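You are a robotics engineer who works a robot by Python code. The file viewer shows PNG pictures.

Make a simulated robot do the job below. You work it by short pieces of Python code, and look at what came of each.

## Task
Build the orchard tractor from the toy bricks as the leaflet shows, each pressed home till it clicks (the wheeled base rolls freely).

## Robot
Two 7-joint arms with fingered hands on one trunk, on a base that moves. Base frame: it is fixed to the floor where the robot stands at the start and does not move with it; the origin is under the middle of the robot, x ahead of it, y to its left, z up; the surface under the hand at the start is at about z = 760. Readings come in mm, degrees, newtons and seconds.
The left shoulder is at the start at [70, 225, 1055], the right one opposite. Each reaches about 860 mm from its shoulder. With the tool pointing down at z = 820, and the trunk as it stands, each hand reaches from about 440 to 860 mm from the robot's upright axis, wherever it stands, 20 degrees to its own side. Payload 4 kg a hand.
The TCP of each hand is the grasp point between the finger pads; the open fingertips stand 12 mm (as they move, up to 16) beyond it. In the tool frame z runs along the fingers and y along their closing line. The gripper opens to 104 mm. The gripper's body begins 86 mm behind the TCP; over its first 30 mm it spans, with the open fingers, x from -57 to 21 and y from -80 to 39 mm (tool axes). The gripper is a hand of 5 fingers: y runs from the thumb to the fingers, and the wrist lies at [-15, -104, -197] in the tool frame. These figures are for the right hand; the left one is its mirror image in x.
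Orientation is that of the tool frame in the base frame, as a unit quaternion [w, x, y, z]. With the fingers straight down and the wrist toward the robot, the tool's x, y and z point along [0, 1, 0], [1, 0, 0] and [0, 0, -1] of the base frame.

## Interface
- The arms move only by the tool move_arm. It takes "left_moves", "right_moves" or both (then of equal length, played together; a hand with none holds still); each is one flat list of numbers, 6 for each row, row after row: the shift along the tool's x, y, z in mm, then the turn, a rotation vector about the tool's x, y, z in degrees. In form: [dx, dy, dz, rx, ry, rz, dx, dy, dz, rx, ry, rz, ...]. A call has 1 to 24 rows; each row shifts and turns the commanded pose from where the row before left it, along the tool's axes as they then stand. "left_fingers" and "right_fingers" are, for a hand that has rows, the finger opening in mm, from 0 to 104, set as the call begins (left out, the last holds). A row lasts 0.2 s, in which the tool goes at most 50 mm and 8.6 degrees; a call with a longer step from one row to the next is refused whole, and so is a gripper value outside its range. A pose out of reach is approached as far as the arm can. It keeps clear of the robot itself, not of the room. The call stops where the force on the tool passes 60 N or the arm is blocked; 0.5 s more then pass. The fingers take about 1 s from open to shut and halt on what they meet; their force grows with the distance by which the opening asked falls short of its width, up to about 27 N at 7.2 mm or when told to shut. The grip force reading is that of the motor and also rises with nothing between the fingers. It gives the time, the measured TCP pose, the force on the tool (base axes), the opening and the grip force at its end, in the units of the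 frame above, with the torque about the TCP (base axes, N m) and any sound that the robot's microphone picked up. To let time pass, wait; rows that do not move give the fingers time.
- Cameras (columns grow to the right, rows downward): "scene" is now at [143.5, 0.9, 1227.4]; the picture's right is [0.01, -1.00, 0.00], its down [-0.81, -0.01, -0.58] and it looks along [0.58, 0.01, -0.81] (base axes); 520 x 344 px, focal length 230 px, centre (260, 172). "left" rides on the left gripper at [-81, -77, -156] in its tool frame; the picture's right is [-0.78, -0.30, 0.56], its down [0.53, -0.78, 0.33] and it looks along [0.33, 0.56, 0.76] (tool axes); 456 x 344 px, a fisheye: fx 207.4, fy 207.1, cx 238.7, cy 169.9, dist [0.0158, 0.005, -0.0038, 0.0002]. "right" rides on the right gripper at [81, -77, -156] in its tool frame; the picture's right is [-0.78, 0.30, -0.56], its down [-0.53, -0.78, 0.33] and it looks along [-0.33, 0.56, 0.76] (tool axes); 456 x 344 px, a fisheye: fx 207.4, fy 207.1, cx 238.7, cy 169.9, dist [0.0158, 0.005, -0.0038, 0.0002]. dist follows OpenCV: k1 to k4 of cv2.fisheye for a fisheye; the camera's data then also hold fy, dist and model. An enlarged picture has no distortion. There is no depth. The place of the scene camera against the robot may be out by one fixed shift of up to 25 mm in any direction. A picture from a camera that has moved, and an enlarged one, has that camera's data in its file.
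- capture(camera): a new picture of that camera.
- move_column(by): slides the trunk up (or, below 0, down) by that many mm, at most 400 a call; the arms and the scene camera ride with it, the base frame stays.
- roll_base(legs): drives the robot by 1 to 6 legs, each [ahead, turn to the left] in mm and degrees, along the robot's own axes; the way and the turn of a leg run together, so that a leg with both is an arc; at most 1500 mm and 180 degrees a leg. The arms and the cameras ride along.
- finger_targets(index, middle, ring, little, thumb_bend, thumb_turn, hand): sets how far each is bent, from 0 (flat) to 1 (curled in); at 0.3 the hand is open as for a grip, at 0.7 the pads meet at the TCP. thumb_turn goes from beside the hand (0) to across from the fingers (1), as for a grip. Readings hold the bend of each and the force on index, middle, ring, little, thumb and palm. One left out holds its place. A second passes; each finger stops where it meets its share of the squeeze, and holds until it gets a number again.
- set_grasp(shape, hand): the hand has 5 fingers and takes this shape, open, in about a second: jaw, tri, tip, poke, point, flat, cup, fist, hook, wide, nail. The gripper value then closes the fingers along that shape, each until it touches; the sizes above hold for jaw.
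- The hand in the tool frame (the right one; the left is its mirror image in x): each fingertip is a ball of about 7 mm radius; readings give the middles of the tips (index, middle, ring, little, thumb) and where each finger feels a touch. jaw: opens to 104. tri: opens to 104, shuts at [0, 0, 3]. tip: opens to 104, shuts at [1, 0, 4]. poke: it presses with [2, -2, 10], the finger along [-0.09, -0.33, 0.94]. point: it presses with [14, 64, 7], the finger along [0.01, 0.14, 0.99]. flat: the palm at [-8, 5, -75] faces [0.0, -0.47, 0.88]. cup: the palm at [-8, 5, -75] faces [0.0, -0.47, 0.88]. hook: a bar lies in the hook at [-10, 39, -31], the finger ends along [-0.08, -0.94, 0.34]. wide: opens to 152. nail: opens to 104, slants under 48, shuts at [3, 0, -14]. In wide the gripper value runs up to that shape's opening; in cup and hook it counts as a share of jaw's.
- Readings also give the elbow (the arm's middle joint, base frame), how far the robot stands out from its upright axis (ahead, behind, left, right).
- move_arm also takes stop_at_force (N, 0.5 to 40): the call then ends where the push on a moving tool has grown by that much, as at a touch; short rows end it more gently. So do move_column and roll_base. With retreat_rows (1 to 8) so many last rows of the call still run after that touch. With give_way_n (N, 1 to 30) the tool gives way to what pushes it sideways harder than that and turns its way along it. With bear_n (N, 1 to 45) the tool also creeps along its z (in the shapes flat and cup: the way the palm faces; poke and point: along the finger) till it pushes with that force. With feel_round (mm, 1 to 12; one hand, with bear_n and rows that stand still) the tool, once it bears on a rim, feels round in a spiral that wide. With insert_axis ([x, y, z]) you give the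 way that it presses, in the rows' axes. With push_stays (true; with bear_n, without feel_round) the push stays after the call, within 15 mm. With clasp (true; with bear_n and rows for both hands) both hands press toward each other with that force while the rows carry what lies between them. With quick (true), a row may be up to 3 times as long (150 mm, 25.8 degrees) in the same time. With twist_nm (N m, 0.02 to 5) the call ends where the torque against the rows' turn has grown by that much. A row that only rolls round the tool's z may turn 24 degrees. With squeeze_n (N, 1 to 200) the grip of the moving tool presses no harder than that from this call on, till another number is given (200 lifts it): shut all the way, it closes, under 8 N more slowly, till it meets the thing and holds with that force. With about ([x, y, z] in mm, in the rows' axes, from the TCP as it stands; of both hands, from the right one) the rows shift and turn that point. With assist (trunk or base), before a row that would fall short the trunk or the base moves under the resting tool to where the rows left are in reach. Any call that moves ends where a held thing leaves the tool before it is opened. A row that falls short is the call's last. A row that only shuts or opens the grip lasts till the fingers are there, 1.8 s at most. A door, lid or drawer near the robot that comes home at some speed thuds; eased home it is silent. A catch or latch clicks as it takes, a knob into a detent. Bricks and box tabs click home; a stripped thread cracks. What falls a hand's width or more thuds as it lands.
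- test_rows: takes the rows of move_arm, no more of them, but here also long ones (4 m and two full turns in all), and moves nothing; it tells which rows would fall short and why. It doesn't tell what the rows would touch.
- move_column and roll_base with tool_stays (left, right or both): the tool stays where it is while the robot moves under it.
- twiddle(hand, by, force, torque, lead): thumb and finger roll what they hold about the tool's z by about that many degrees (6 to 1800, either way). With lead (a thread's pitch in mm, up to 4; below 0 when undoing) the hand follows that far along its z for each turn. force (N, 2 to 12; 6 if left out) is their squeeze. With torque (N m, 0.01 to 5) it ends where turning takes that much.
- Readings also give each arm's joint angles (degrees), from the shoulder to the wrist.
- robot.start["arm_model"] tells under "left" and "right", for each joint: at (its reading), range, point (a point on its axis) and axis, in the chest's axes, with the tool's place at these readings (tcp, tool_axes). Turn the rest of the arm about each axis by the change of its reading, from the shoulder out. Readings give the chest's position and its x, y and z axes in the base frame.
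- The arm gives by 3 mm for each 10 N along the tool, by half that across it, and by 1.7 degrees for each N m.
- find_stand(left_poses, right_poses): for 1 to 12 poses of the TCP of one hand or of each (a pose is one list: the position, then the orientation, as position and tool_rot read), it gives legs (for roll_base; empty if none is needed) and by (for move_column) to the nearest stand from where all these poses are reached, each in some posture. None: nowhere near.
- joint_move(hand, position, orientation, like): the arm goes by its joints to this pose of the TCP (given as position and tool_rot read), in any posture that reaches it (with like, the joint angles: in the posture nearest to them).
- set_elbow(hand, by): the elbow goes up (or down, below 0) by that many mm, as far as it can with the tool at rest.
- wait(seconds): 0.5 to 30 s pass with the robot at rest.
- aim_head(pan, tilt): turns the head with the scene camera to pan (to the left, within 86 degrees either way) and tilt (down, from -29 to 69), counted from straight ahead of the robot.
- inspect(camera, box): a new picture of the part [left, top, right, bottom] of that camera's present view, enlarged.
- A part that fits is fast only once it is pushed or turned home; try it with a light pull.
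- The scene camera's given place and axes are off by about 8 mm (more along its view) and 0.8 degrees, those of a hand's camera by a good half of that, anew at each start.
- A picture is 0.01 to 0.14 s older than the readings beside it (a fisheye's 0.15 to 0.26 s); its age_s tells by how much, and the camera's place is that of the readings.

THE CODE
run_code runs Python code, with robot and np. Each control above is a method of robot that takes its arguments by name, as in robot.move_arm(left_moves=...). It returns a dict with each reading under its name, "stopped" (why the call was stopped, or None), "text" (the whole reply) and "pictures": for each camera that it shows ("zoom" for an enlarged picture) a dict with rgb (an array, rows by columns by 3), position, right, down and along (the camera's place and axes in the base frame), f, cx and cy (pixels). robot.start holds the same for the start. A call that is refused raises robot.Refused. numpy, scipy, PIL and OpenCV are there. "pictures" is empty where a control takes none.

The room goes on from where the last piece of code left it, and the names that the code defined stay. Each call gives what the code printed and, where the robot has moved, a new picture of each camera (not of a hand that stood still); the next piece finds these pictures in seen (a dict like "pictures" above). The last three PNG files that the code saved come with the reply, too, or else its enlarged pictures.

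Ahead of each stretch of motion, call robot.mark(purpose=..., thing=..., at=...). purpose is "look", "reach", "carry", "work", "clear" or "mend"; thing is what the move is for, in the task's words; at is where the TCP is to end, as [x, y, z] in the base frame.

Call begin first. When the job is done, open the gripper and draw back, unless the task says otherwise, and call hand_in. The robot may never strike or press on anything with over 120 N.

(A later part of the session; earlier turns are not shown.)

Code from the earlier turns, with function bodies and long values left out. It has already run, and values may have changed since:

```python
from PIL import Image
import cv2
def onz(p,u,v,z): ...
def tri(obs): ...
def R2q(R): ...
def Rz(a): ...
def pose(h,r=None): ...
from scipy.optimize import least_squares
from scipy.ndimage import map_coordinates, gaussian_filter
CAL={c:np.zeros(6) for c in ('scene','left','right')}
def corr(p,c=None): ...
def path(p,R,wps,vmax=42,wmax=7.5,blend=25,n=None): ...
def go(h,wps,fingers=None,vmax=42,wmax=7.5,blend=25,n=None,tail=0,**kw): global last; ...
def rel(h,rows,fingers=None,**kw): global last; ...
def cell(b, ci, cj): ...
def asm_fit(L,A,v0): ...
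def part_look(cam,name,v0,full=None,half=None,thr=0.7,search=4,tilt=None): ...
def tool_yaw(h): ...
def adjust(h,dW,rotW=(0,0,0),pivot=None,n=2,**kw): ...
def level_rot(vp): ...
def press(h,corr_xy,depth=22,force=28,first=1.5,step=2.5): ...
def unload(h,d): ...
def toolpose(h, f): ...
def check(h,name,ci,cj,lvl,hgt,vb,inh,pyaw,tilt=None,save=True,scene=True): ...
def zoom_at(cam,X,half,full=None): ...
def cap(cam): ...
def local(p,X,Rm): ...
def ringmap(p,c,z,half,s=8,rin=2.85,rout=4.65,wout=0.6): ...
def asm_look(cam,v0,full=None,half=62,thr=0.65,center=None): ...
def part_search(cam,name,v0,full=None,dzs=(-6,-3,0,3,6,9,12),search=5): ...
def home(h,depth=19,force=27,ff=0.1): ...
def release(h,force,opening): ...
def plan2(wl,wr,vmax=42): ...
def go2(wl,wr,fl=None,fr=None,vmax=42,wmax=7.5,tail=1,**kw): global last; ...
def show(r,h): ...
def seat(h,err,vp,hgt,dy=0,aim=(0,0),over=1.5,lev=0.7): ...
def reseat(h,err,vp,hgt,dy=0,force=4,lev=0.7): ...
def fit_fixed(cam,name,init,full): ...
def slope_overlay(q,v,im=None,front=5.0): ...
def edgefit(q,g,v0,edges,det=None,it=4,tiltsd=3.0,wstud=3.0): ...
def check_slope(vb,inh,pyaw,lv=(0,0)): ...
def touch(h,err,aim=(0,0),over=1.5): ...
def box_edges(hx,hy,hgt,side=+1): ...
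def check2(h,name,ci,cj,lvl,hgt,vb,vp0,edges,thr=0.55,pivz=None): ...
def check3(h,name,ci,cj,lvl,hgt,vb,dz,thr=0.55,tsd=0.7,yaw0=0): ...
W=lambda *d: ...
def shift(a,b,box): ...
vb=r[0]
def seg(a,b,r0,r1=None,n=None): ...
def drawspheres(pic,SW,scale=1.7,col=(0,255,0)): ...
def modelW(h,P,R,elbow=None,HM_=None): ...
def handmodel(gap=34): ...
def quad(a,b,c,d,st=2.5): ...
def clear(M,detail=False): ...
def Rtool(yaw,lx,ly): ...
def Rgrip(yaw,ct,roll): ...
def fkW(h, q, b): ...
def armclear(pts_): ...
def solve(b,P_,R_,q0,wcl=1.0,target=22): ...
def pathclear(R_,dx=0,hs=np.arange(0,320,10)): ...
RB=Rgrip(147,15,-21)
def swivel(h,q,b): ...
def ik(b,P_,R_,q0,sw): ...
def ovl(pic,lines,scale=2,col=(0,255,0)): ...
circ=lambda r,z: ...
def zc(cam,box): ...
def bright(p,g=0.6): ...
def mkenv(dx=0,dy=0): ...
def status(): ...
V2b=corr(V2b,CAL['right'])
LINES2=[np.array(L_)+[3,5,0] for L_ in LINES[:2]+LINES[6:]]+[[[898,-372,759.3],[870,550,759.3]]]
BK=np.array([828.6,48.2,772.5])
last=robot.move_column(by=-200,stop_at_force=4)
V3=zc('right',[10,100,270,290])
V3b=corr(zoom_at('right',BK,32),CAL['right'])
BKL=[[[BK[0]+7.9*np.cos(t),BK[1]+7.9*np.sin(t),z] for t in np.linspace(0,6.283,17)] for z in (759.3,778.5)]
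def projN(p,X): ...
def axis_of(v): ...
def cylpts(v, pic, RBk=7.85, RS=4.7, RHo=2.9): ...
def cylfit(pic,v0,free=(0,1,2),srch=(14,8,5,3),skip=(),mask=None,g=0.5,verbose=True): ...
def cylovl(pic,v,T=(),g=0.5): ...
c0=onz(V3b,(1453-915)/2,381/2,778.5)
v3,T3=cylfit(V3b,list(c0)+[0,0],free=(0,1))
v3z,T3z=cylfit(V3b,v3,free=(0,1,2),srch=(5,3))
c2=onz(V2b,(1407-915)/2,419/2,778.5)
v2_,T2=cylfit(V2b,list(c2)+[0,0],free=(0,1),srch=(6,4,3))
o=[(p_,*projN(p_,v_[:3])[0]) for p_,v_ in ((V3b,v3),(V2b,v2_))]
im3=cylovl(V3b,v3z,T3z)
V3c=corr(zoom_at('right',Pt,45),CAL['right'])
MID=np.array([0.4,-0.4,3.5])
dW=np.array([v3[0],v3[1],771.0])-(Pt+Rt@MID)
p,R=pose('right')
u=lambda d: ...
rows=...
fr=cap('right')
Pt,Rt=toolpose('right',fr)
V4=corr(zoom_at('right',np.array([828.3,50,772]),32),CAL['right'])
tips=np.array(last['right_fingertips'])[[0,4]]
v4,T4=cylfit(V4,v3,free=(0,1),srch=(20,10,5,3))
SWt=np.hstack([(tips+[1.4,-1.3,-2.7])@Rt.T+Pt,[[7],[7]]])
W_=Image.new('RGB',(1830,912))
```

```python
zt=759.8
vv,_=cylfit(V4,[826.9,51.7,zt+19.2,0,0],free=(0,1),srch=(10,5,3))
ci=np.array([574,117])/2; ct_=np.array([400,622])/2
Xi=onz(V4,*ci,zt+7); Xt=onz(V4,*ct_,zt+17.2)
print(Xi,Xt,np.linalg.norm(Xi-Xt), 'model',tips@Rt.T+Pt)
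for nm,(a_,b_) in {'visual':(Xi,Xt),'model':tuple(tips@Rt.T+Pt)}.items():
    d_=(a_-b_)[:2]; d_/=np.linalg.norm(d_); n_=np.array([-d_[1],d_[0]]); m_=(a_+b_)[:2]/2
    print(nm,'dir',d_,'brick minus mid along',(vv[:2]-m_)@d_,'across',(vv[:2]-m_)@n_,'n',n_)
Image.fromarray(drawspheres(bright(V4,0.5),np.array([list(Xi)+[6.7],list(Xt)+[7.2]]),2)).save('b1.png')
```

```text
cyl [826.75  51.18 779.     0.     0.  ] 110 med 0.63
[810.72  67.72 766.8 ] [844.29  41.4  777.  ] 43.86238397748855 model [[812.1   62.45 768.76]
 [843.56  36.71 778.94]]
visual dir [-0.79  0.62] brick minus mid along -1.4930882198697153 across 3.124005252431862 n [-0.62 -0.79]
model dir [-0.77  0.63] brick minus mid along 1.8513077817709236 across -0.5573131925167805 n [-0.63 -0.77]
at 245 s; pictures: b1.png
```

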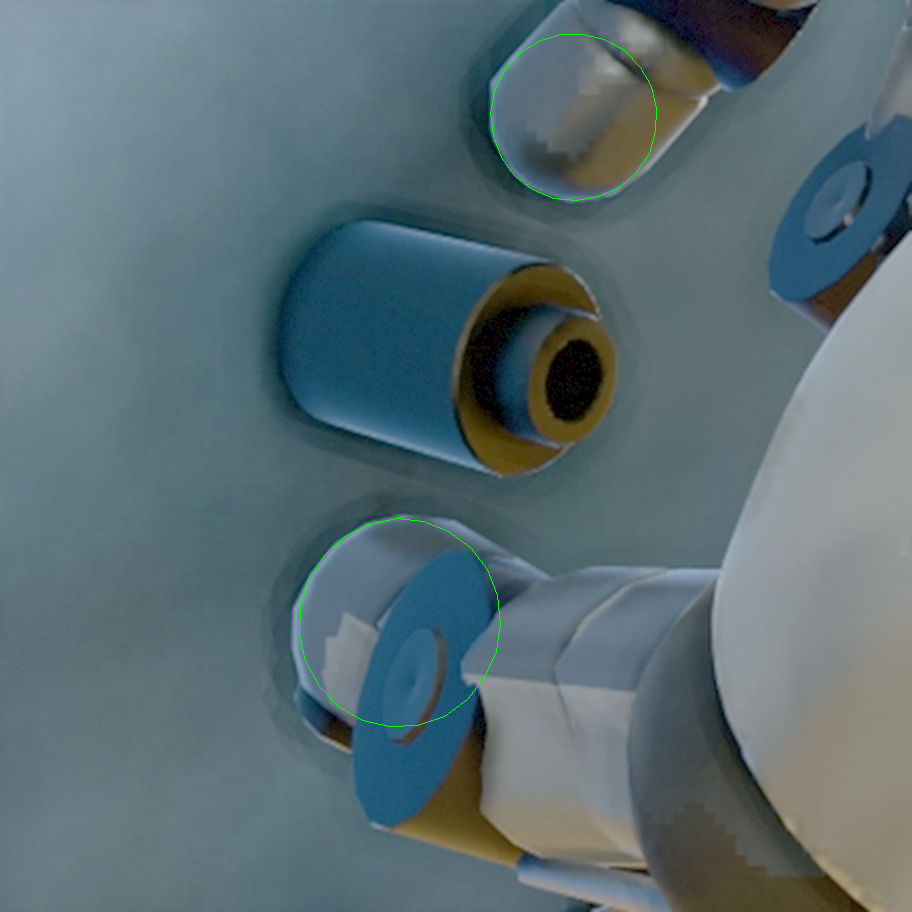

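```python
p,R=pose('right')
rel('right',[u([-0.7,-0.95,0.1])])
rel('right',[[0]*6],fingers=0,squeeze_n=5)
rel('right',[[0]*6]*2)
def blook(v0,free=(0,1,2,3,4),srch=(20,10,5,3),skip=(),half=32,**kw):
    global fr,Pt,Rt,Vz
    fr=cap('right'); Pt,Rt=toolpose('right',fr)
    Vz=corr(zoom_at('right',np.array(v0[:3])-[0,0,6],half),CAL['right'])
    v,T=cylfit(Vz,v0,free=(0,1),srch=srch[:2],skip=skip,**kw)
    v,T=cylfit(Vz,v,free=free,srch=srch[1:],skip=skip,**kw)
    print('in tool: top',Rt.T@(v[:3]-Pt),'axis',Rt.T@axis_of(v))
    W_=Image.new('RGB',(1830,912)); W_.paste(Image.fromarray(cylovl(Vz,v,T)),(0,0)); W_.paste(Image.fromarray(ovl(bright(Vz,0.5),[])),(915,0)); W_.save('b1.png')
    return v
v5=blook(vv)
print(last['right_fingertips'])
```

```text
t=245.1 right P=[826.5  50.9 777.3] rpy=[-21.63  13.83 141.26] F=[0.3, 0.4, 0.1] T=[0.0, 0.0, 0.01] gap=28.9 ff=[0.7, 0.0, 0.0, 0.1, 0.1, 0.0] elbowz=1268.2 stopped=None
    right_touch: [[3.1, 22.7, 11.5], -, -, -, -]
t=246.6 right P=[826.9  49.4 777.6] rpy=[-21.63  13.83 141.26] F=[0.3, -0.4, 0.3] T=[-0.01, 0.0, 0.01] gap=13.3 ff=[4.4, 0.0, 0.0, 0.0, 4.3, 0.0] elbowz=1268.2 stopped=None
    right_touch: [[1.0, 6.4, 4.8], -, -, -, [-0.3, -8.9, 1.7]]
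t=247.2 right P=[826.9  49.4 777.6] rpy=[-21.63  13.83 141.26] F=[0.8, 0.6, -0.2] T=[-0.02, 0.0, 0.03] gap=13.3 ff=[4.3, 0.0, 0.0, 0.0, 4.3, 0.0] elbowz=1268.2 stopped=None
    right_touch: [[1.4, 7.5, 5.3], -, -, -, [-0.2, -9.1, 2.3]]
cyl [826.45  49.07 779.     0.     0.  ] 111 med 3.79
cyl [827.63  53.7  774.57  -2.83   4.32] 108 med 0.59
in tool: top [-4.78  2.52  1.77] axis [-0.39 -0.15 -0.91]
[[0.9, 12.3, 3.9], [-8.4, -2.8, -56.1], [-25.0, -5.0, -63.4], [-36.4, -6.1, -68.3], [0.5, -15.2, 3.4]]
at 247 s; pictures: scene, right, b1.png
```

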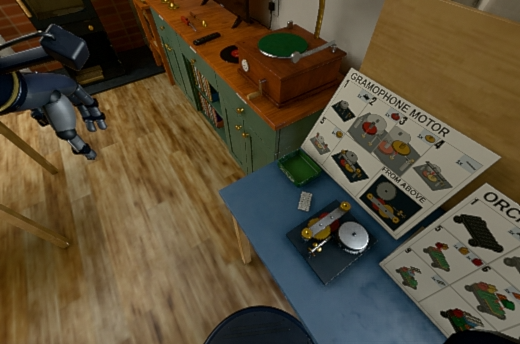

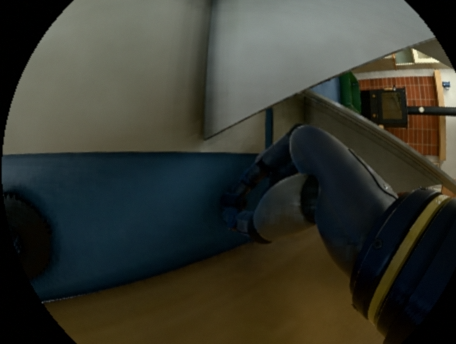

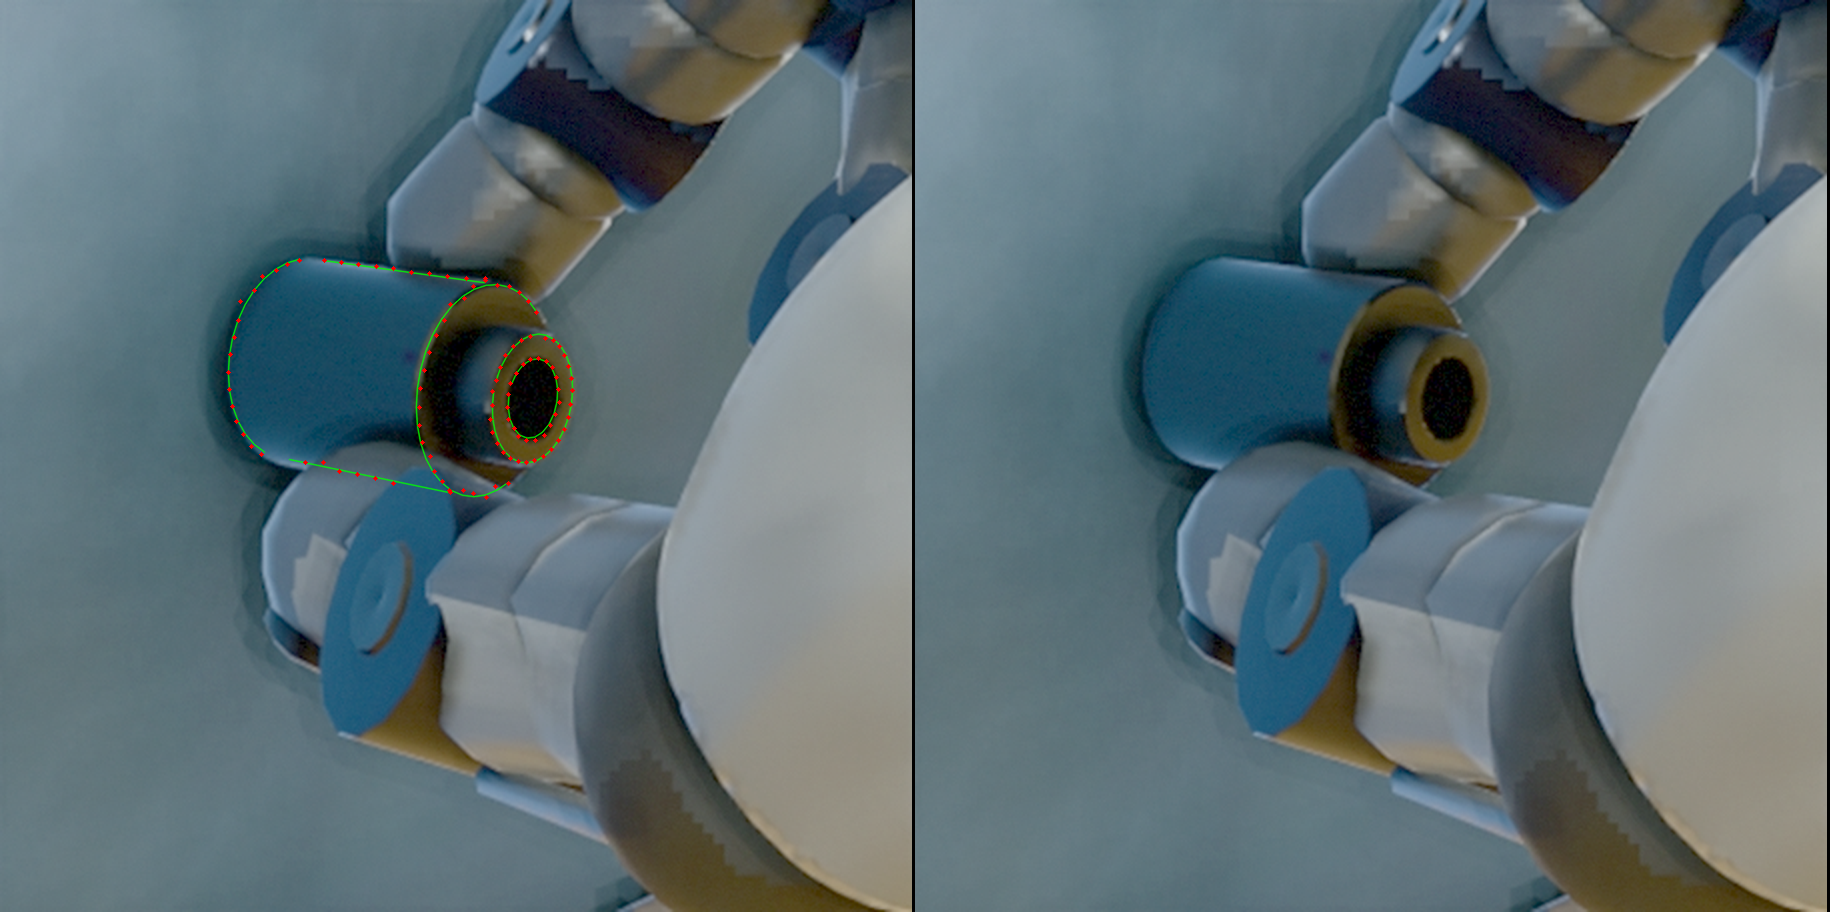

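```python
robot.mark(purpose='carry',thing='black 1x1 round brick',at=[515,-239,838])
p,R=pose('right')
rel('right',[u([0,0,2]),u([0.3,0,5]),u([0.5,0,10]),u([0.5,0,15]),[0]*6,[0]*6],fingers=0,squeeze_n=9)
status()
v6=blook(list(v5[:2])+[v5[2]+32]+list(v5[3:]))
print(last['right_fingertips'])
p,R=pose('right')
wps=[(np.array([828.5,49.5,1045.]),R),(np.array([800,38,1085.]),R),(np.array([738,13,1095.]),R)]
rows=path(p,R,wps,vmax=30,blend=20)
print(type(rows), np.array(rows).shape if not isinstance(rows,tuple) else [np.array(x).shape for x in rows])
```

```text
t=248.6 right P=[828.9  49.6 809.7] rpy=[-21.63  13.83 141.26] F=[0.5, -0.1, -0.1] T=[-0.01, 0.0, 0.0] gap=12.1 ff=[8.1, 0.1, 0.0, 0.0, 8.1, 0.1] elbowz=1298.5 stopped=None
    right_touch: [[0.5, 8.1, 5.2], -, -, -, [0.2, -8.1, 1.7]]
hand {'back': (13.7, 0), 'sheet': (44.2, 9), 'wedge': (29.5, 152), 'gram': (47.2, 43), 'gear': (116.8, 179)} | forearm 12.7 forearm if lowered 25.7 | swivel 15.3 [-44.0, 111.6, -29.6, 87.8, 27.8, 32.2, -1.4] dz 176 wrist [ 836.  -31. 1018.] elbow [ 713.2  -85.7 1298.5]
cyl [830.11  55.08 806.57  -2.83   4.32] 100 med 2.03
cyl [829.72  53.66 807.73  -5.56   5.36] 106 med 0.53
in tool: top [-4.3   2.45  0.97] axis [-0.38 -0.11 -0.92]
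[[0.9, 12.3, 3.9], [-8.1, -1.7, -58.9], [-25.2, -4.3, -64.6], [-36.6, -4.6, -70.3], [-0.2, -14.0, 3.3]]
Traceback (most recent call last):
  File "code134", line 10, in <module>
    print(type(rows), np.array(rows).shape if not isinstance(rows,tuple) else [np.array(x).shape for x in rows])
                      ~~~~~~~~^^^^^^
ValueError: setting an array element with a sequence. The requested array has an inhomogeneous shape after 3 dimensions. The detected shape was (14, 2, 3) + inhomogeneous part.
at 249 s; pictures: scene, right, b1.png
```

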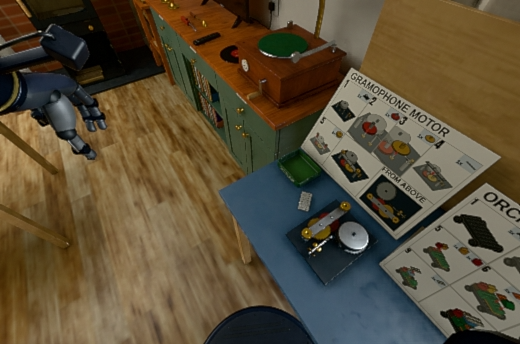

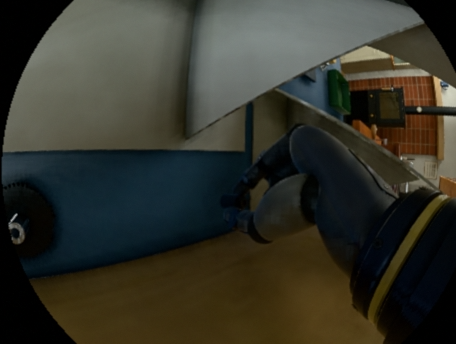

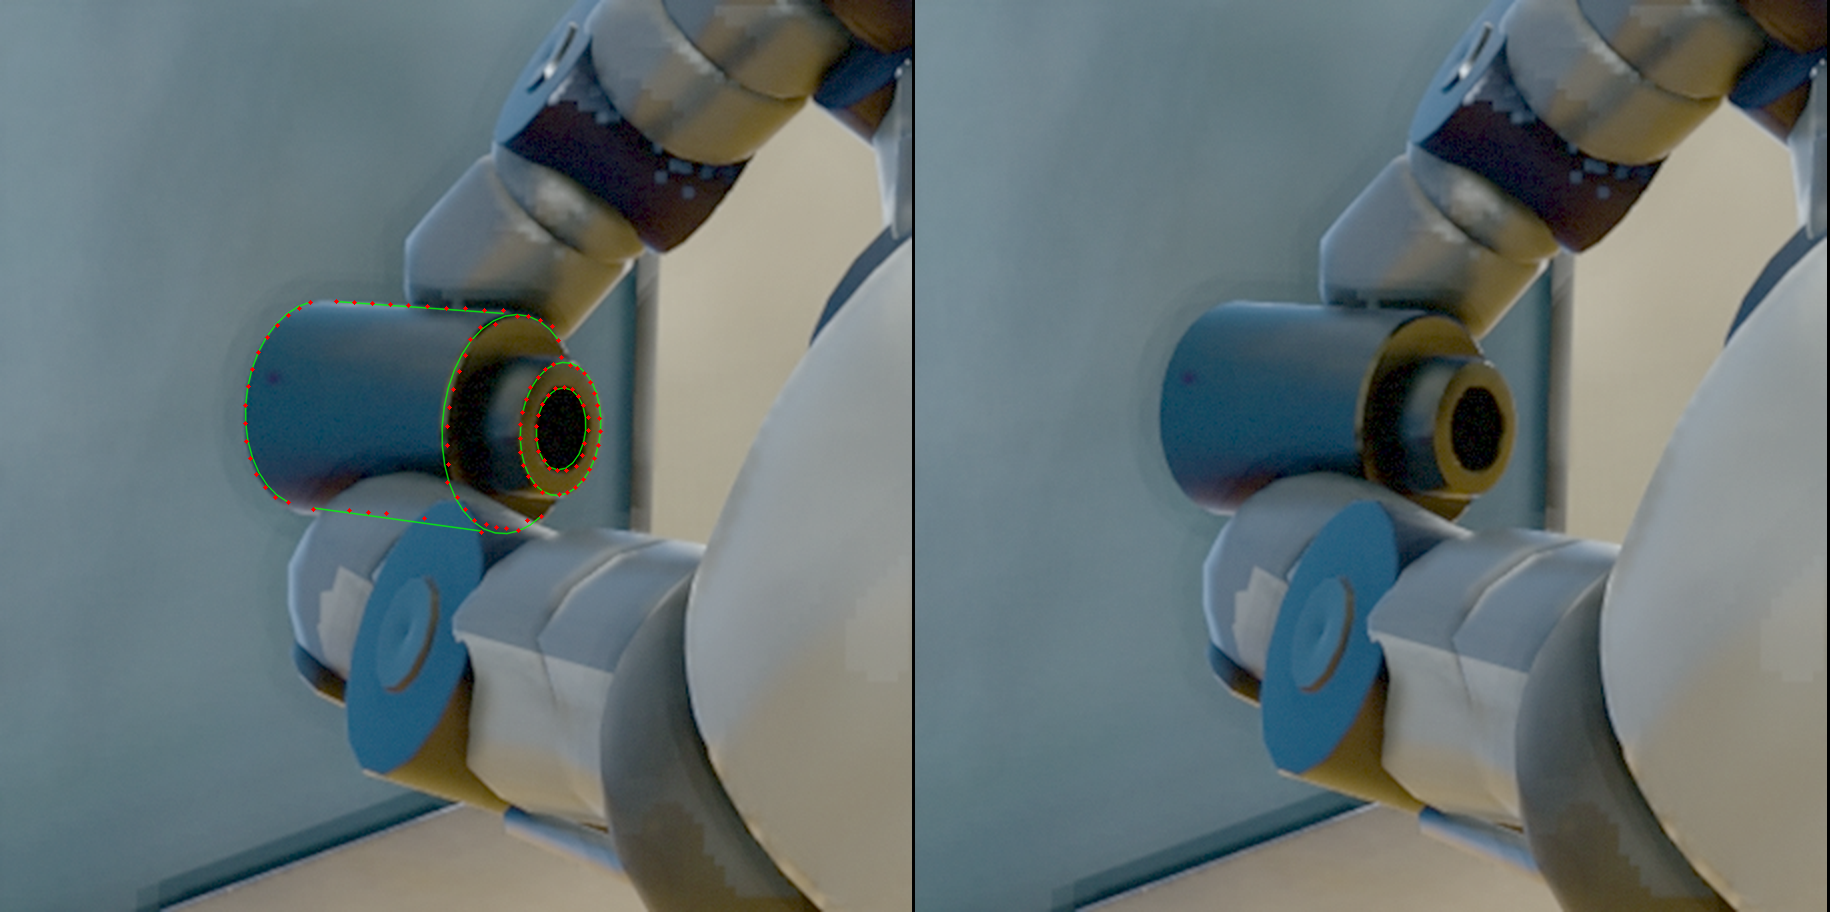

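```python
last=robot.move_column(by=200)
print(last['stopped'],last['t'],last['right_position'],last['right_wrist_force'],last['right_finger_gap'],last.get('heard'))
assert last['stopped'] is None and last['right_position'][2]>1000
p,R=pose('right')
go('right',[(np.array([826,49,1065.]),R),(np.array([790,35,1088.]),R),(np.array([738,13,1092.]),R)],vmax=32,blend=20,tail=1)
print(last['right_joint angles'],last['right_elbow'],last['robot x, y, heading'])
```

```text
None 251.6 [829.9, 49.1, 1008.3] [-0.5, 0.7, -0.2] 12.1 None
t=253.4 right P=[ 737.    13.6 1093.4] rpy=[-21.63  13.83 141.26] F=[0.3, 0.1, 0.3] T=[0.0, 0.0, -0.03] gap=12.1 ff=[8.0, 0.0, 0.0, 0.0, 8.0, 0.1] elbowz=1599.9 stopped=None
    right_touch: [[0.9, 7.7, 5.2], -, -, -, [0.2, -8.7, 2.2]]
[-12.2, 125.1, -61.8, 116.1, 38.7, 26.9, -16.7] [666.8, -114.9, 1599.9] [163.0, 3.0, 64.4]
at 253 s; pictures: scene, right, left
```

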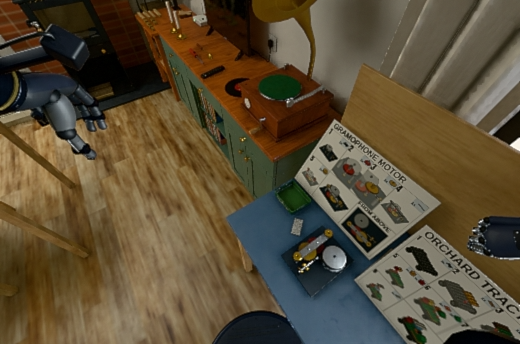

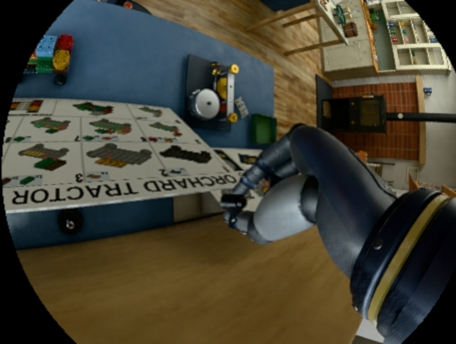

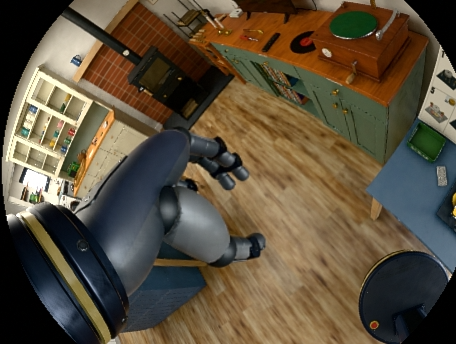

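```python
last=robot.roll_base(legs=[[0,-64.5],[-163,0]])
print(last['stopped'],last['robot x, y, heading'],last['chest position'],last['right_position'],last['right_finger_gap'])
AXT=np.array([-0.38,-0.11,-0.92]); AXT/=np.linalg.norm(AXT)
def Rupright(axt,yaw):
    yv=np.array([0,1.,0]); e1=yv-axt*(yv@axt); e1/=np.linalg.norm(e1); e2=np.cross(axt,e1)
    return Rz(yaw)@np.stack([e1,e2,axt])
RP=Rupright(AXT,7.5); print(RP,np.linalg.det(RP))
cK=cell(vb,5,1); print(cK)
PP=np.array([cK[0],cK[1],793.2+5*6.4+14.2])-RP@MID; print(PP)
for sw in [60,80,100,115]:
    q,c_,pts_=ik((0,0,0,0),PP,RP,np.array([62,46,-19,113,56,-90,32.]),sw)
    q2,c2_,pts2=ik((0,0,0,0),PP+[-20,-10,70],RP,q,sw)
    print(sw,np.round(q),round(c_,2),np.round(pts_[3]),np.round(q2),round(c2_,2))
```

```text
None [-2.7, 0.8, -1.1] [2.3, 3.1, 1429.6] [252.2, -515.8, 1093.2] 10.7
[[-0.16  0.99 -0.05]
 [ 0.91  0.13 -0.39]
 [-0.38 -0.11 -0.92]] 0.9999999999999997
[ 515.44 -239.86  797.74]
[ 516.08 -238.81  842.72]
60 [ 122.   42. -132.  119.   62.  -68.   67.] 0.0 [ 294. -433. 1180.] [ 135.   45. -133.  123.   73.  -70.   60.] 0.0
80 [ 101.   50. -106.  119.   55.  -83.   58.] 0.0 [ 294. -465. 1093.] [ 113.   53. -105.  123.   66.  -87.   54.] 0.0
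100 [ 75.  50. -75. 119.  46. -97.  47.] 0.0 [ 290. -465. 1001.] [  84.   53.  -72.  123.   57. -102.   45.] 0.0
115 [  58.   45.  -54.  119.   37. -106.   37.] 0.0 [ 286. -445.  935.] [  67.   47.  -51.  123.   47. -113.   37.] 0.0
at 258 s; pictures: scene, right, left
```

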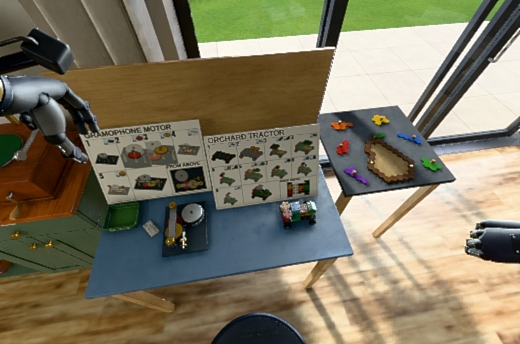

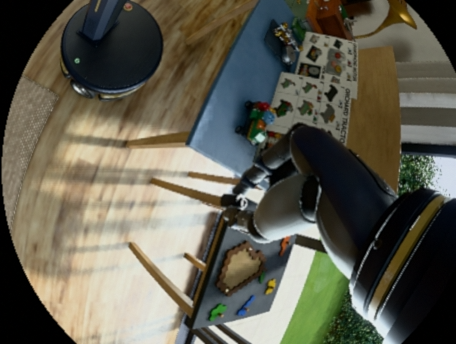

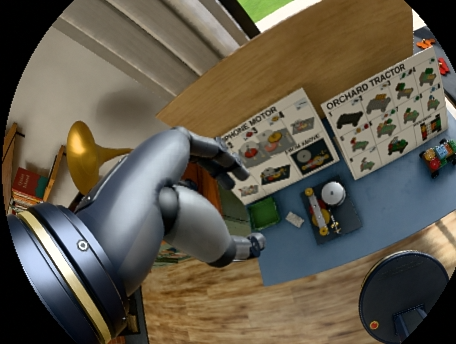

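```python
print(last['right_touch'],last['right_finger forces'],last['right_fingertips'],last['t'])
fr=cap('right'); Pt,Rt=toolpose('right',fr)
top0=Pt+Rt@np.array([-4.3,2.45,0.97]); a0=Rt@AXT
Vz=corr(zoom_at('right',top0-a0*6,32),CAL['right'])
v0=list(top0)+[np.degrees(np.arctan2(a0[0],a0[2])),np.degrees(np.arctan2(a0[1],a0[2]))]
W_=Image.new('RGB',(1830,912)); W_.paste(Image.fromarray(cylovl(Vz,v0,g=0.7)),(0,0)); W_.paste(Image.fromarray(ovl(bright(Vz,0.6),[])),(915,0)); W_.save('b1.png')
```

```text
[[0.8, 8.2, 5.1], None, None, None, [-0.1, -7.9, 2.1]] [7.7, 0.0, 0.1, 0.1, 7.8, 0.0] [[0.9, 12.3, 3.9], [-8.1, -1.7, -58.9], [-25.2, -4.3, -64.6], [-36.6, -4.6, -70.3], [0.0, -14.3, 2.8]] 257.9
at 258 s; pictures: b1.png
```

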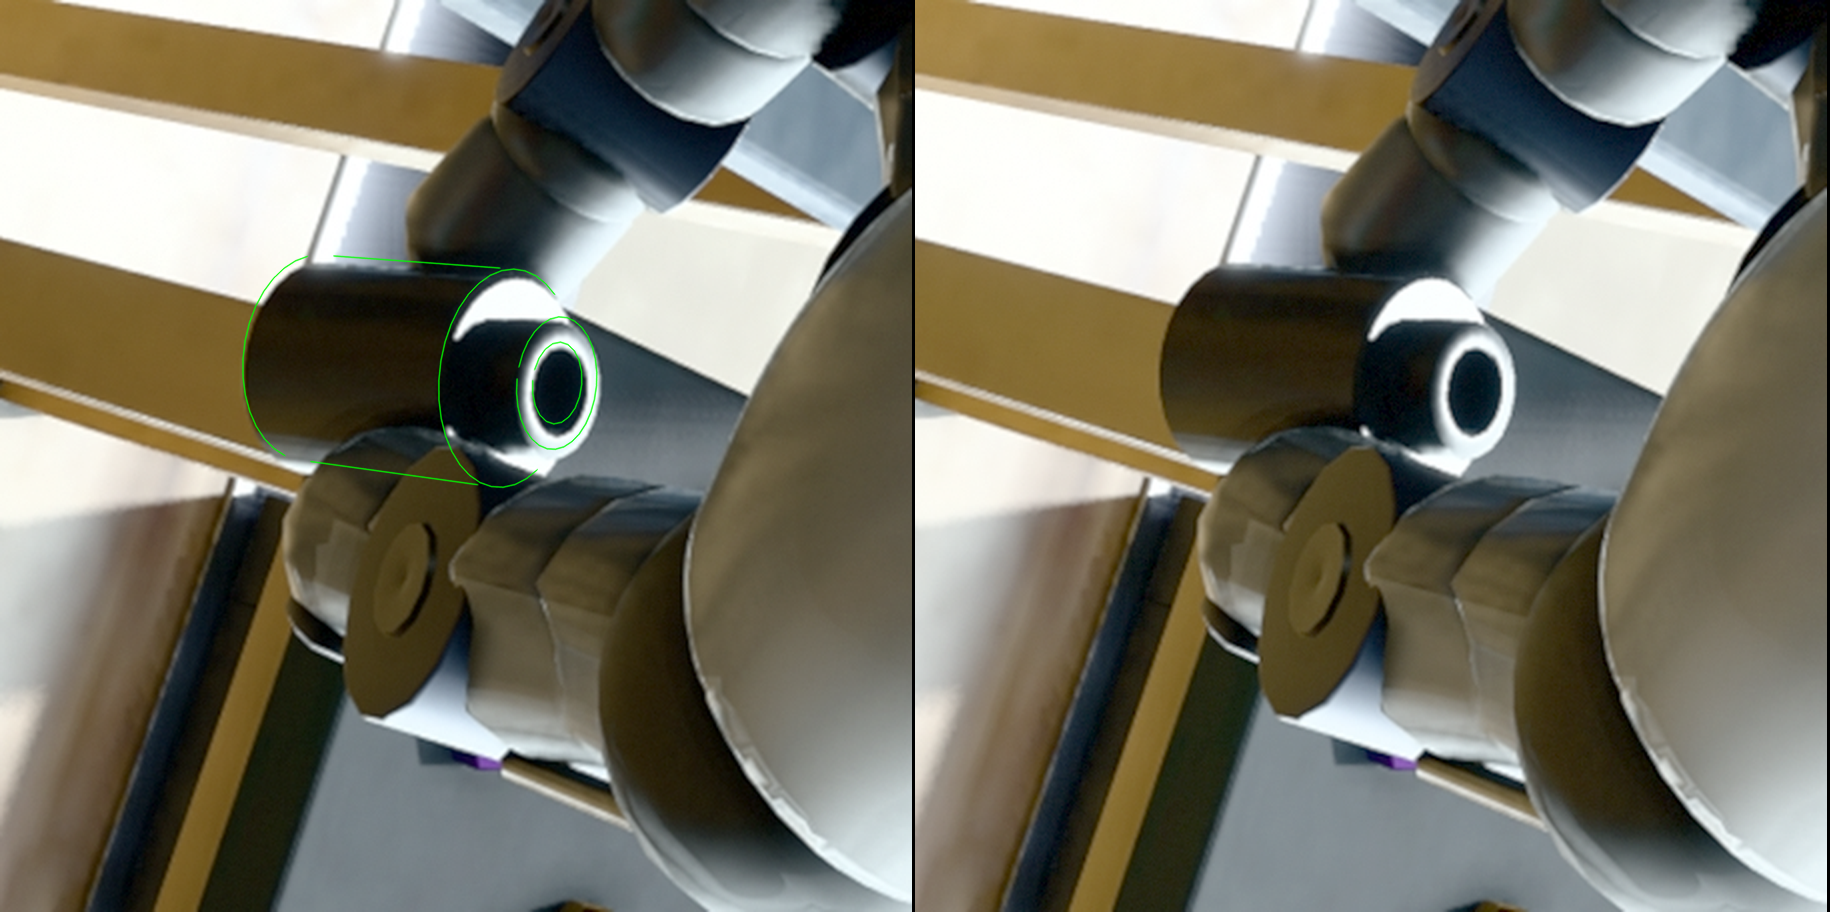

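```python
bn=(2.3,3.1,-1.1,375)
Ph=PP+[-10,-5,70+375]
qh,c_,pts_=ik(bn,Ph,RP,np.array([84,53,-72,123,57,-102,45.]),95)
q_now=np.array(last['right_joint angles'])
cl=[]
for t in np.linspace(0,1,11):
    P_,R_,pts_=fkW('right',q_now+(qh-q_now)*t,bn)
    cl.append(list(np.round(P_))+[round(min(clear(modelW('right',P_,R_,pts_[3])),999))])
print(np.array(cl),qh,c_)
assert min(c[3] for c in cl)>60
last=robot.joint_move(hand='right',position=[float(x) for x in Ph],orientation=[float(x) for x in R2q(RP)],like=[float(x) for x in qh])
print(last['stopped'],last['right_position'],last['right_joint angles'],last['right_finger forces'])
assert last['stopped'] is None and max(last['right_finger forces'])>4
last=robot.move_column(by=-375)
print(last['stopped'],last['right_position'],last['left_position'],last['right_finger forces'],last['chest position'],last['t'])
```

```text
[[ 254. -514. 1094.  603.]
 [ 277. -515. 1075.  577.]
 [ 305. -504. 1058.  547.]
 [ 338. -481. 1048.  510.]
 [ 375. -449. 1048.  470.]
 [ 413. -411. 1060.  431.]
 [ 447. -370. 1085.  394.]
 [ 476. -331. 1123.  365.]
 [ 496. -295. 1170.  350.]
 [ 506. -266. 1226.  355.]
 [ 506. -244. 1288.  415.]] [ 91.23  51.1  -80.54 120.37  58.71 -97.89  46.98] 8.558750216715225e-26
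None [507.2, -244.4, 1287.5] [89.3, 50.2, -77.7, 119.2, 57.9, -99.3, 45.6] [7.7, 0.0, 0.0, 0.0, 7.7, 0.0]
None [506.8, -242.9, 913.9] [435.5, 223.7, 956.0] [8.0, 0.1, 0.1, 0.1, 7.9, 0.0] [-2.1, 2.8, 1054.4] 267.1
at 267 s; pictures: scene, right, left
```

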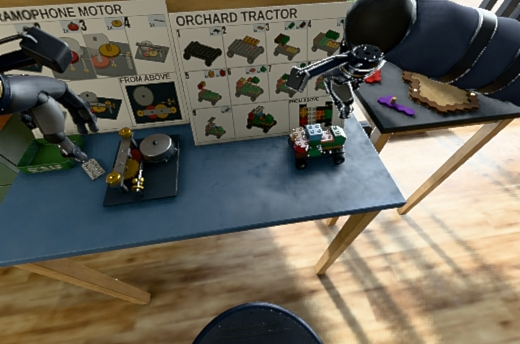

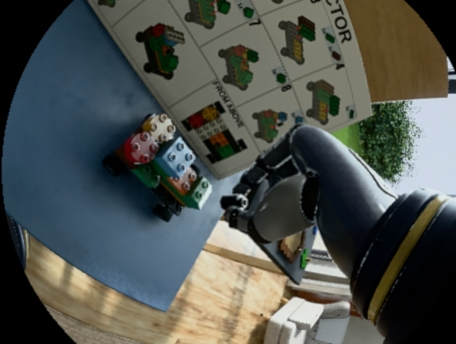

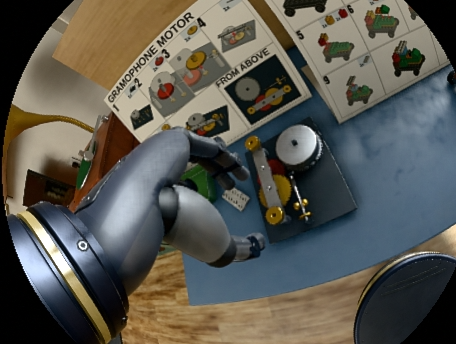

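```python
fr=cap('right'); Pt,Rt=toolpose('right',fr)
res=asm_look('right',vb,full=fr)
print(type(res),len(res)); vbr=res[0]
def occl(pic,Pt,Rt):
    # leave out the outline where the thumb covers it
    th=projN(pic,Pt+Rt@np.array([-1,-12.5,3]))[0]; th2=projN(pic,Pt+Rt@np.array([-3,-16,-6]))[0]
    rad=9.5*pic['f']/np.linalg.norm(Pt-pic['position'])
    return lambda nm,uv: np.linalg.norm(uv-th)>rad and np.linalg.norm(uv-th2)>rad
TOPT=np.array([-4.3,2.45,0.97])
def blook2(TOPT,AXT,free=(0,1,2,3,4),g=0.55):
    global fr,Pt,Rt,Vz
    fr=cap('right'); Pt,Rt=toolpose('right',fr)
    top0=Pt+Rt@TOPT; a0=Rt@AXT
    v0=list(top0)+[np.degrees(np.arctan2(a0[0],a0[2])),np.degrees(np.arctan2(a0[1],a0[2]))]
    Vz=corr(zoom_at('right',top0-a0*10,32),CAL['right']); mk=occl(Vz,Pt,Rt)
    v,T=cylfit(Vz,v0,free=(0,1),srch=(12,7),mask=mk,g=g,verbose=False)
    v,T=cylfit(Vz,v,free=free,srch=(7,5,3),mask=mk,g=g)
    print('in tool: top',Rt.T@(v[:3]-Pt),'axis',Rt.T@axis_of(v))
    return v,T
v7,T7=blook2(TOPT,AXT)
Vs=corr(zoom_at('scene',v7[:3]-[0,0,8],32),CAL['scene'])
W_=Image.new('RGB',(1960,912)); W_.paste(Image.fromarray(cylovl(Vz,v7,T7,g=0.6)),(0,0)); W_.paste(Image.fromarray(cylovl(Vs,v7,g=0.6)),(915,0)); W_.save('b1.png')
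```

```text
right asm [ 523.28 -215.91  798.57    2.42] 20 rms 0.078
<class 'tuple'> 3
cyl [ 509.21 -250.49  913.3     5.37    0.37] 91 med 0.48
in tool: top [-4.83  2.68  1.54] axis [-0.39 -0.01 -0.92]
at 267 s; pictures: b1.png
```

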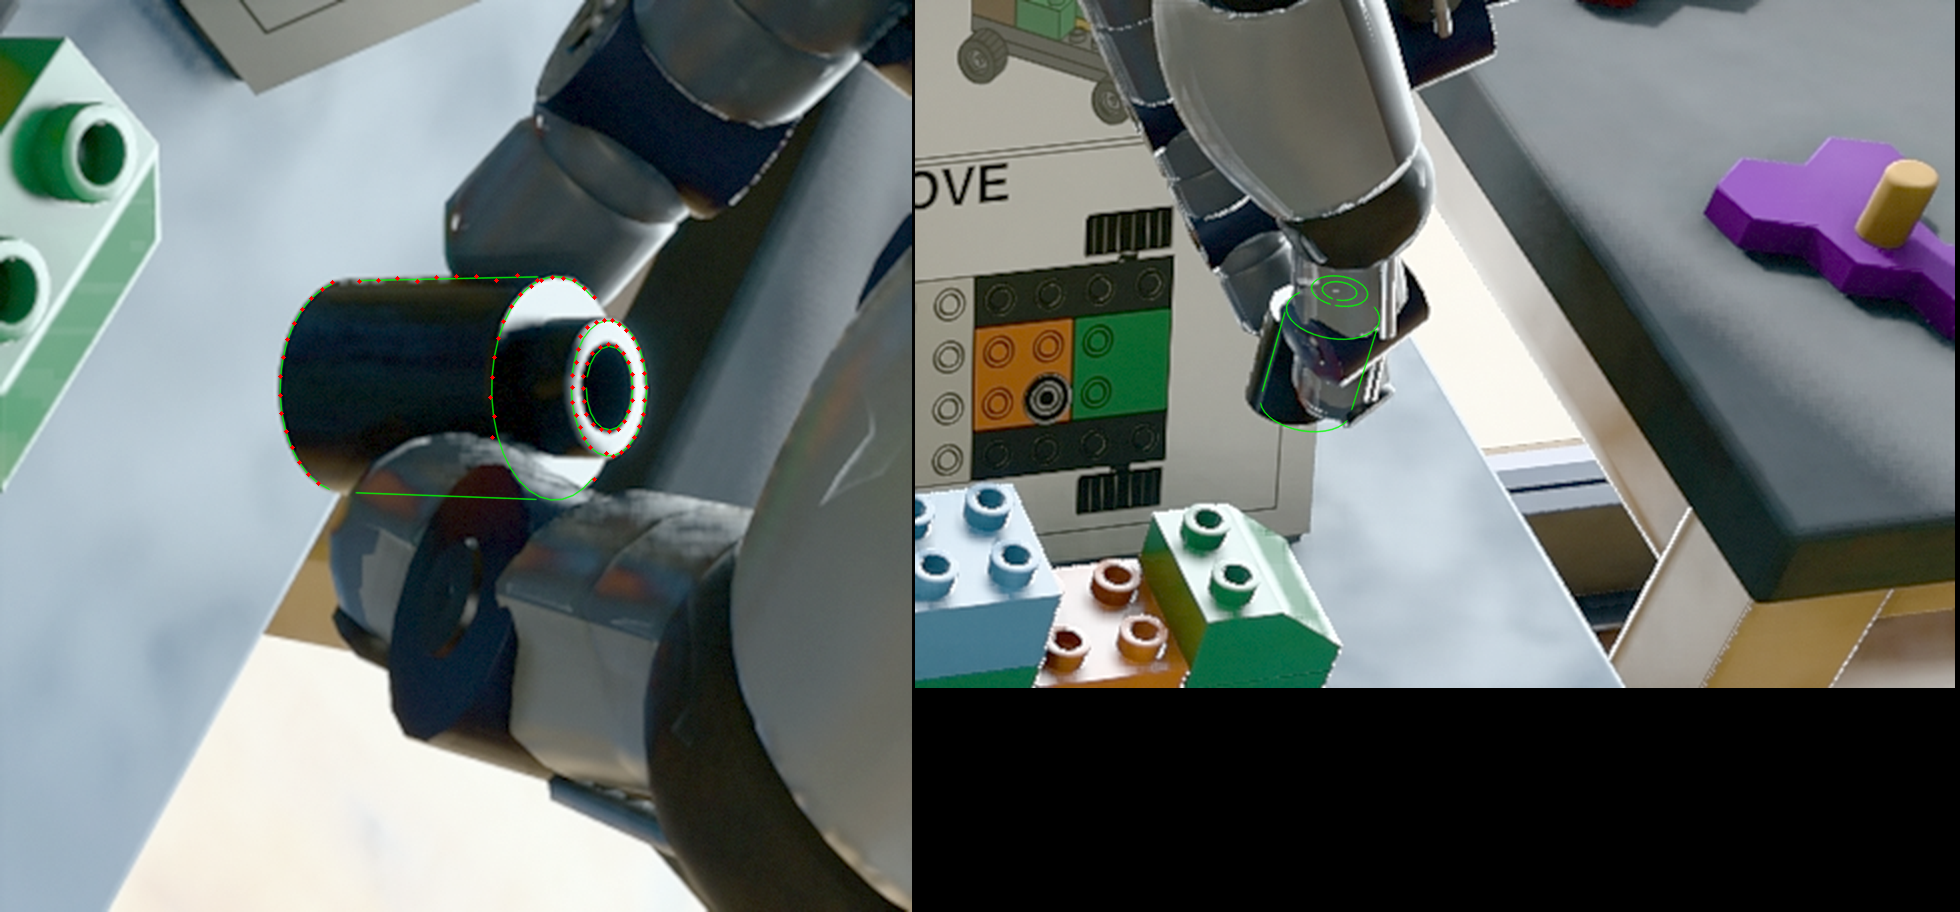

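```python
fs=cap('scene')
vbs=asm_look('scene',vbr,full=fs)[0]
def shifted(p,d): q=dict(p); q['position']=np.array(p['position'])+d; return q
Vs=corr(zoom_at('scene',v7[:3]-[0,0,12],20),CAL['scene'])
Vs_=shifted(Vs,vbr[:3]-vbs[:3])
rayd=(v7[:3]-Vz['position']); rayd/=np.linalg.norm(rayd)
ims=[]
for s_ in [0,-2,-4,-6]:
    w=v7.copy(); w[:3]+=rayd*s_
    ims.append(cylovl(Vs_,w,g=0.6)[100:600,250:750])
Image.fromarray(np.hstack(ims)).save('b1.png')
print(rayd)
```

```text
scene asm [ 523.78 -215.48  797.56    2.46] 19 rms 0.083
[ 0.45 -0.65 -0.62]
at 267 s; pictures: b1.png
```

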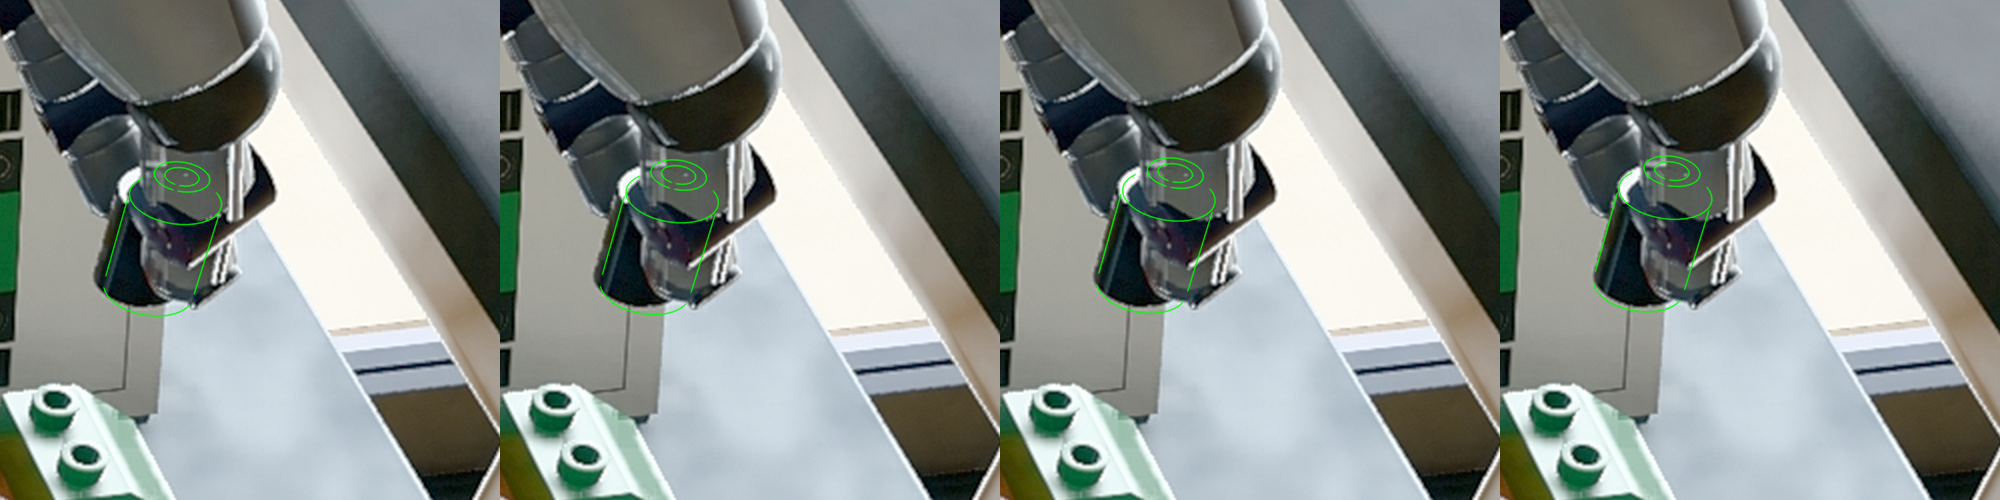

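```python
v7c=v7.copy(); v7c[:3]+=rayd*(-5.5)
TOPT=Rt.T@(v7c[:3]-Pt); AXT=Rt.T@axis_of(v7c); DEPTH=np.linalg.norm(v7c[:3]-Vz['position'])
print(TOPT,AXT,DEPTH)
def seatK(vb_): c=cell(vb_,5,1); return np.array([c[0],c[1],vb_[2]-4.5+32])
def kcheck(vb_,show_=True):
    global TOPT,AXT,Vs_
    v,T=blook2(TOPT+np.array([-0.42,0.40,0.81])*5.5,AXT)
    vraw=v.copy()
    rd=v[:3]-Vz['position']; v[:3]=Vz['position']+rd/np.linalg.norm(rd)*DEPTH
    TOPT=Rt.T@(v[:3]-Pt); AXT=Rt.T@axis_of(v)
    vb2=asm_look('right',vb_,full=fr)[0]
    err=v[:3]-axis_of(v)*19.2-seatK(vb2)
    print('bottom minus seat',err,'lean',v[3:])
    if show_:
        fs=cap('scene'); vbs=asm_look('scene',vb2,full=fs)[0]
        Vs_=shifted(corr(zoom_at('scene',seatK(vb2)+[0,0,12],22),CAL['scene']),vb2[:3]-vbs[:3])
        sk=seatK(vb2); ring=[[sk+[r_*np.cos(t),r_*np.sin(t),z_] for t in np.linspace(0,6.283,25)] for r_,z_ in ((4.7,4.5),(7.7,0))]
        a_=cylovl(Vz,vraw,T,g=0.6)
        for L_ in ring: cv2.polylines(a_,[np.round(projN(Vz,np.array(L_))*2).astype(np.int32)],False,(255,255,0),1)
        W_=Image.new('RGB',(1960,912)); W_.paste(Image.fromarray(a_),(0,0)); W_.paste(Image.fromarray(cylovl(Vs_,v,g=0.6)),(915,0)); W_.save('b1.png')
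    return vb2,v,err
RP=Rupright(AXT,7.5)
topW=seatK(vbr)+[0,2.0,19.2+8.5]
tg=topW-RP@TOPT
p,R=pose('right'); tg=tg+(p-Pt)
print(tg)
robot.mark(purpose='carry',thing='black 1x1 round brick',at=list(np.round(tg-[0,2,8.5],1)))
go('right',[(tg+[0,1,25],RP),(tg,RP)],vmax=14,blend=10,tail=3)
vbr,vk,err=kcheck(vbr)
```

```text
[-2.5   0.34 -2.85] [-0.39 -0.01 -0.92] 193.5027192162032
[ 516.69 -234.17  850.91]
t=269.1 right P=[ 516.1 -235.1  848.5] rpy=[-22.49   1.04   7.73] F=[-0.4, 0.1, 0.8] T=[-0.03, -0.01, -0.01] gap=11.2 ff=[7.9, 0.0, 0.0, 0.0, 7.9, 0.1] elbowz=1021.2 stopped=None
    right_touch: [[1.4, 6.6, 3.6], -, -, -, [0.7, -8.4, 2.5]]
cyl [ 517.35 -238.49  849.23   -1.72   -0.51] 87 med 0.41
in tool: top [-4.79  2.01  0.6 ] axis [-0.39 -0.05 -0.92]
right asm [ 523.59 -213.77  798.72    2.45] 17 rms 0.089
bottom minus seat [-0.94  2.61  6.42] lean [-1.72 -0.51]
scene asm [ 523.79 -215.59  797.55    2.42] 10 rms 0.103
at 269 s; pictures: scene, right, b1.png
```

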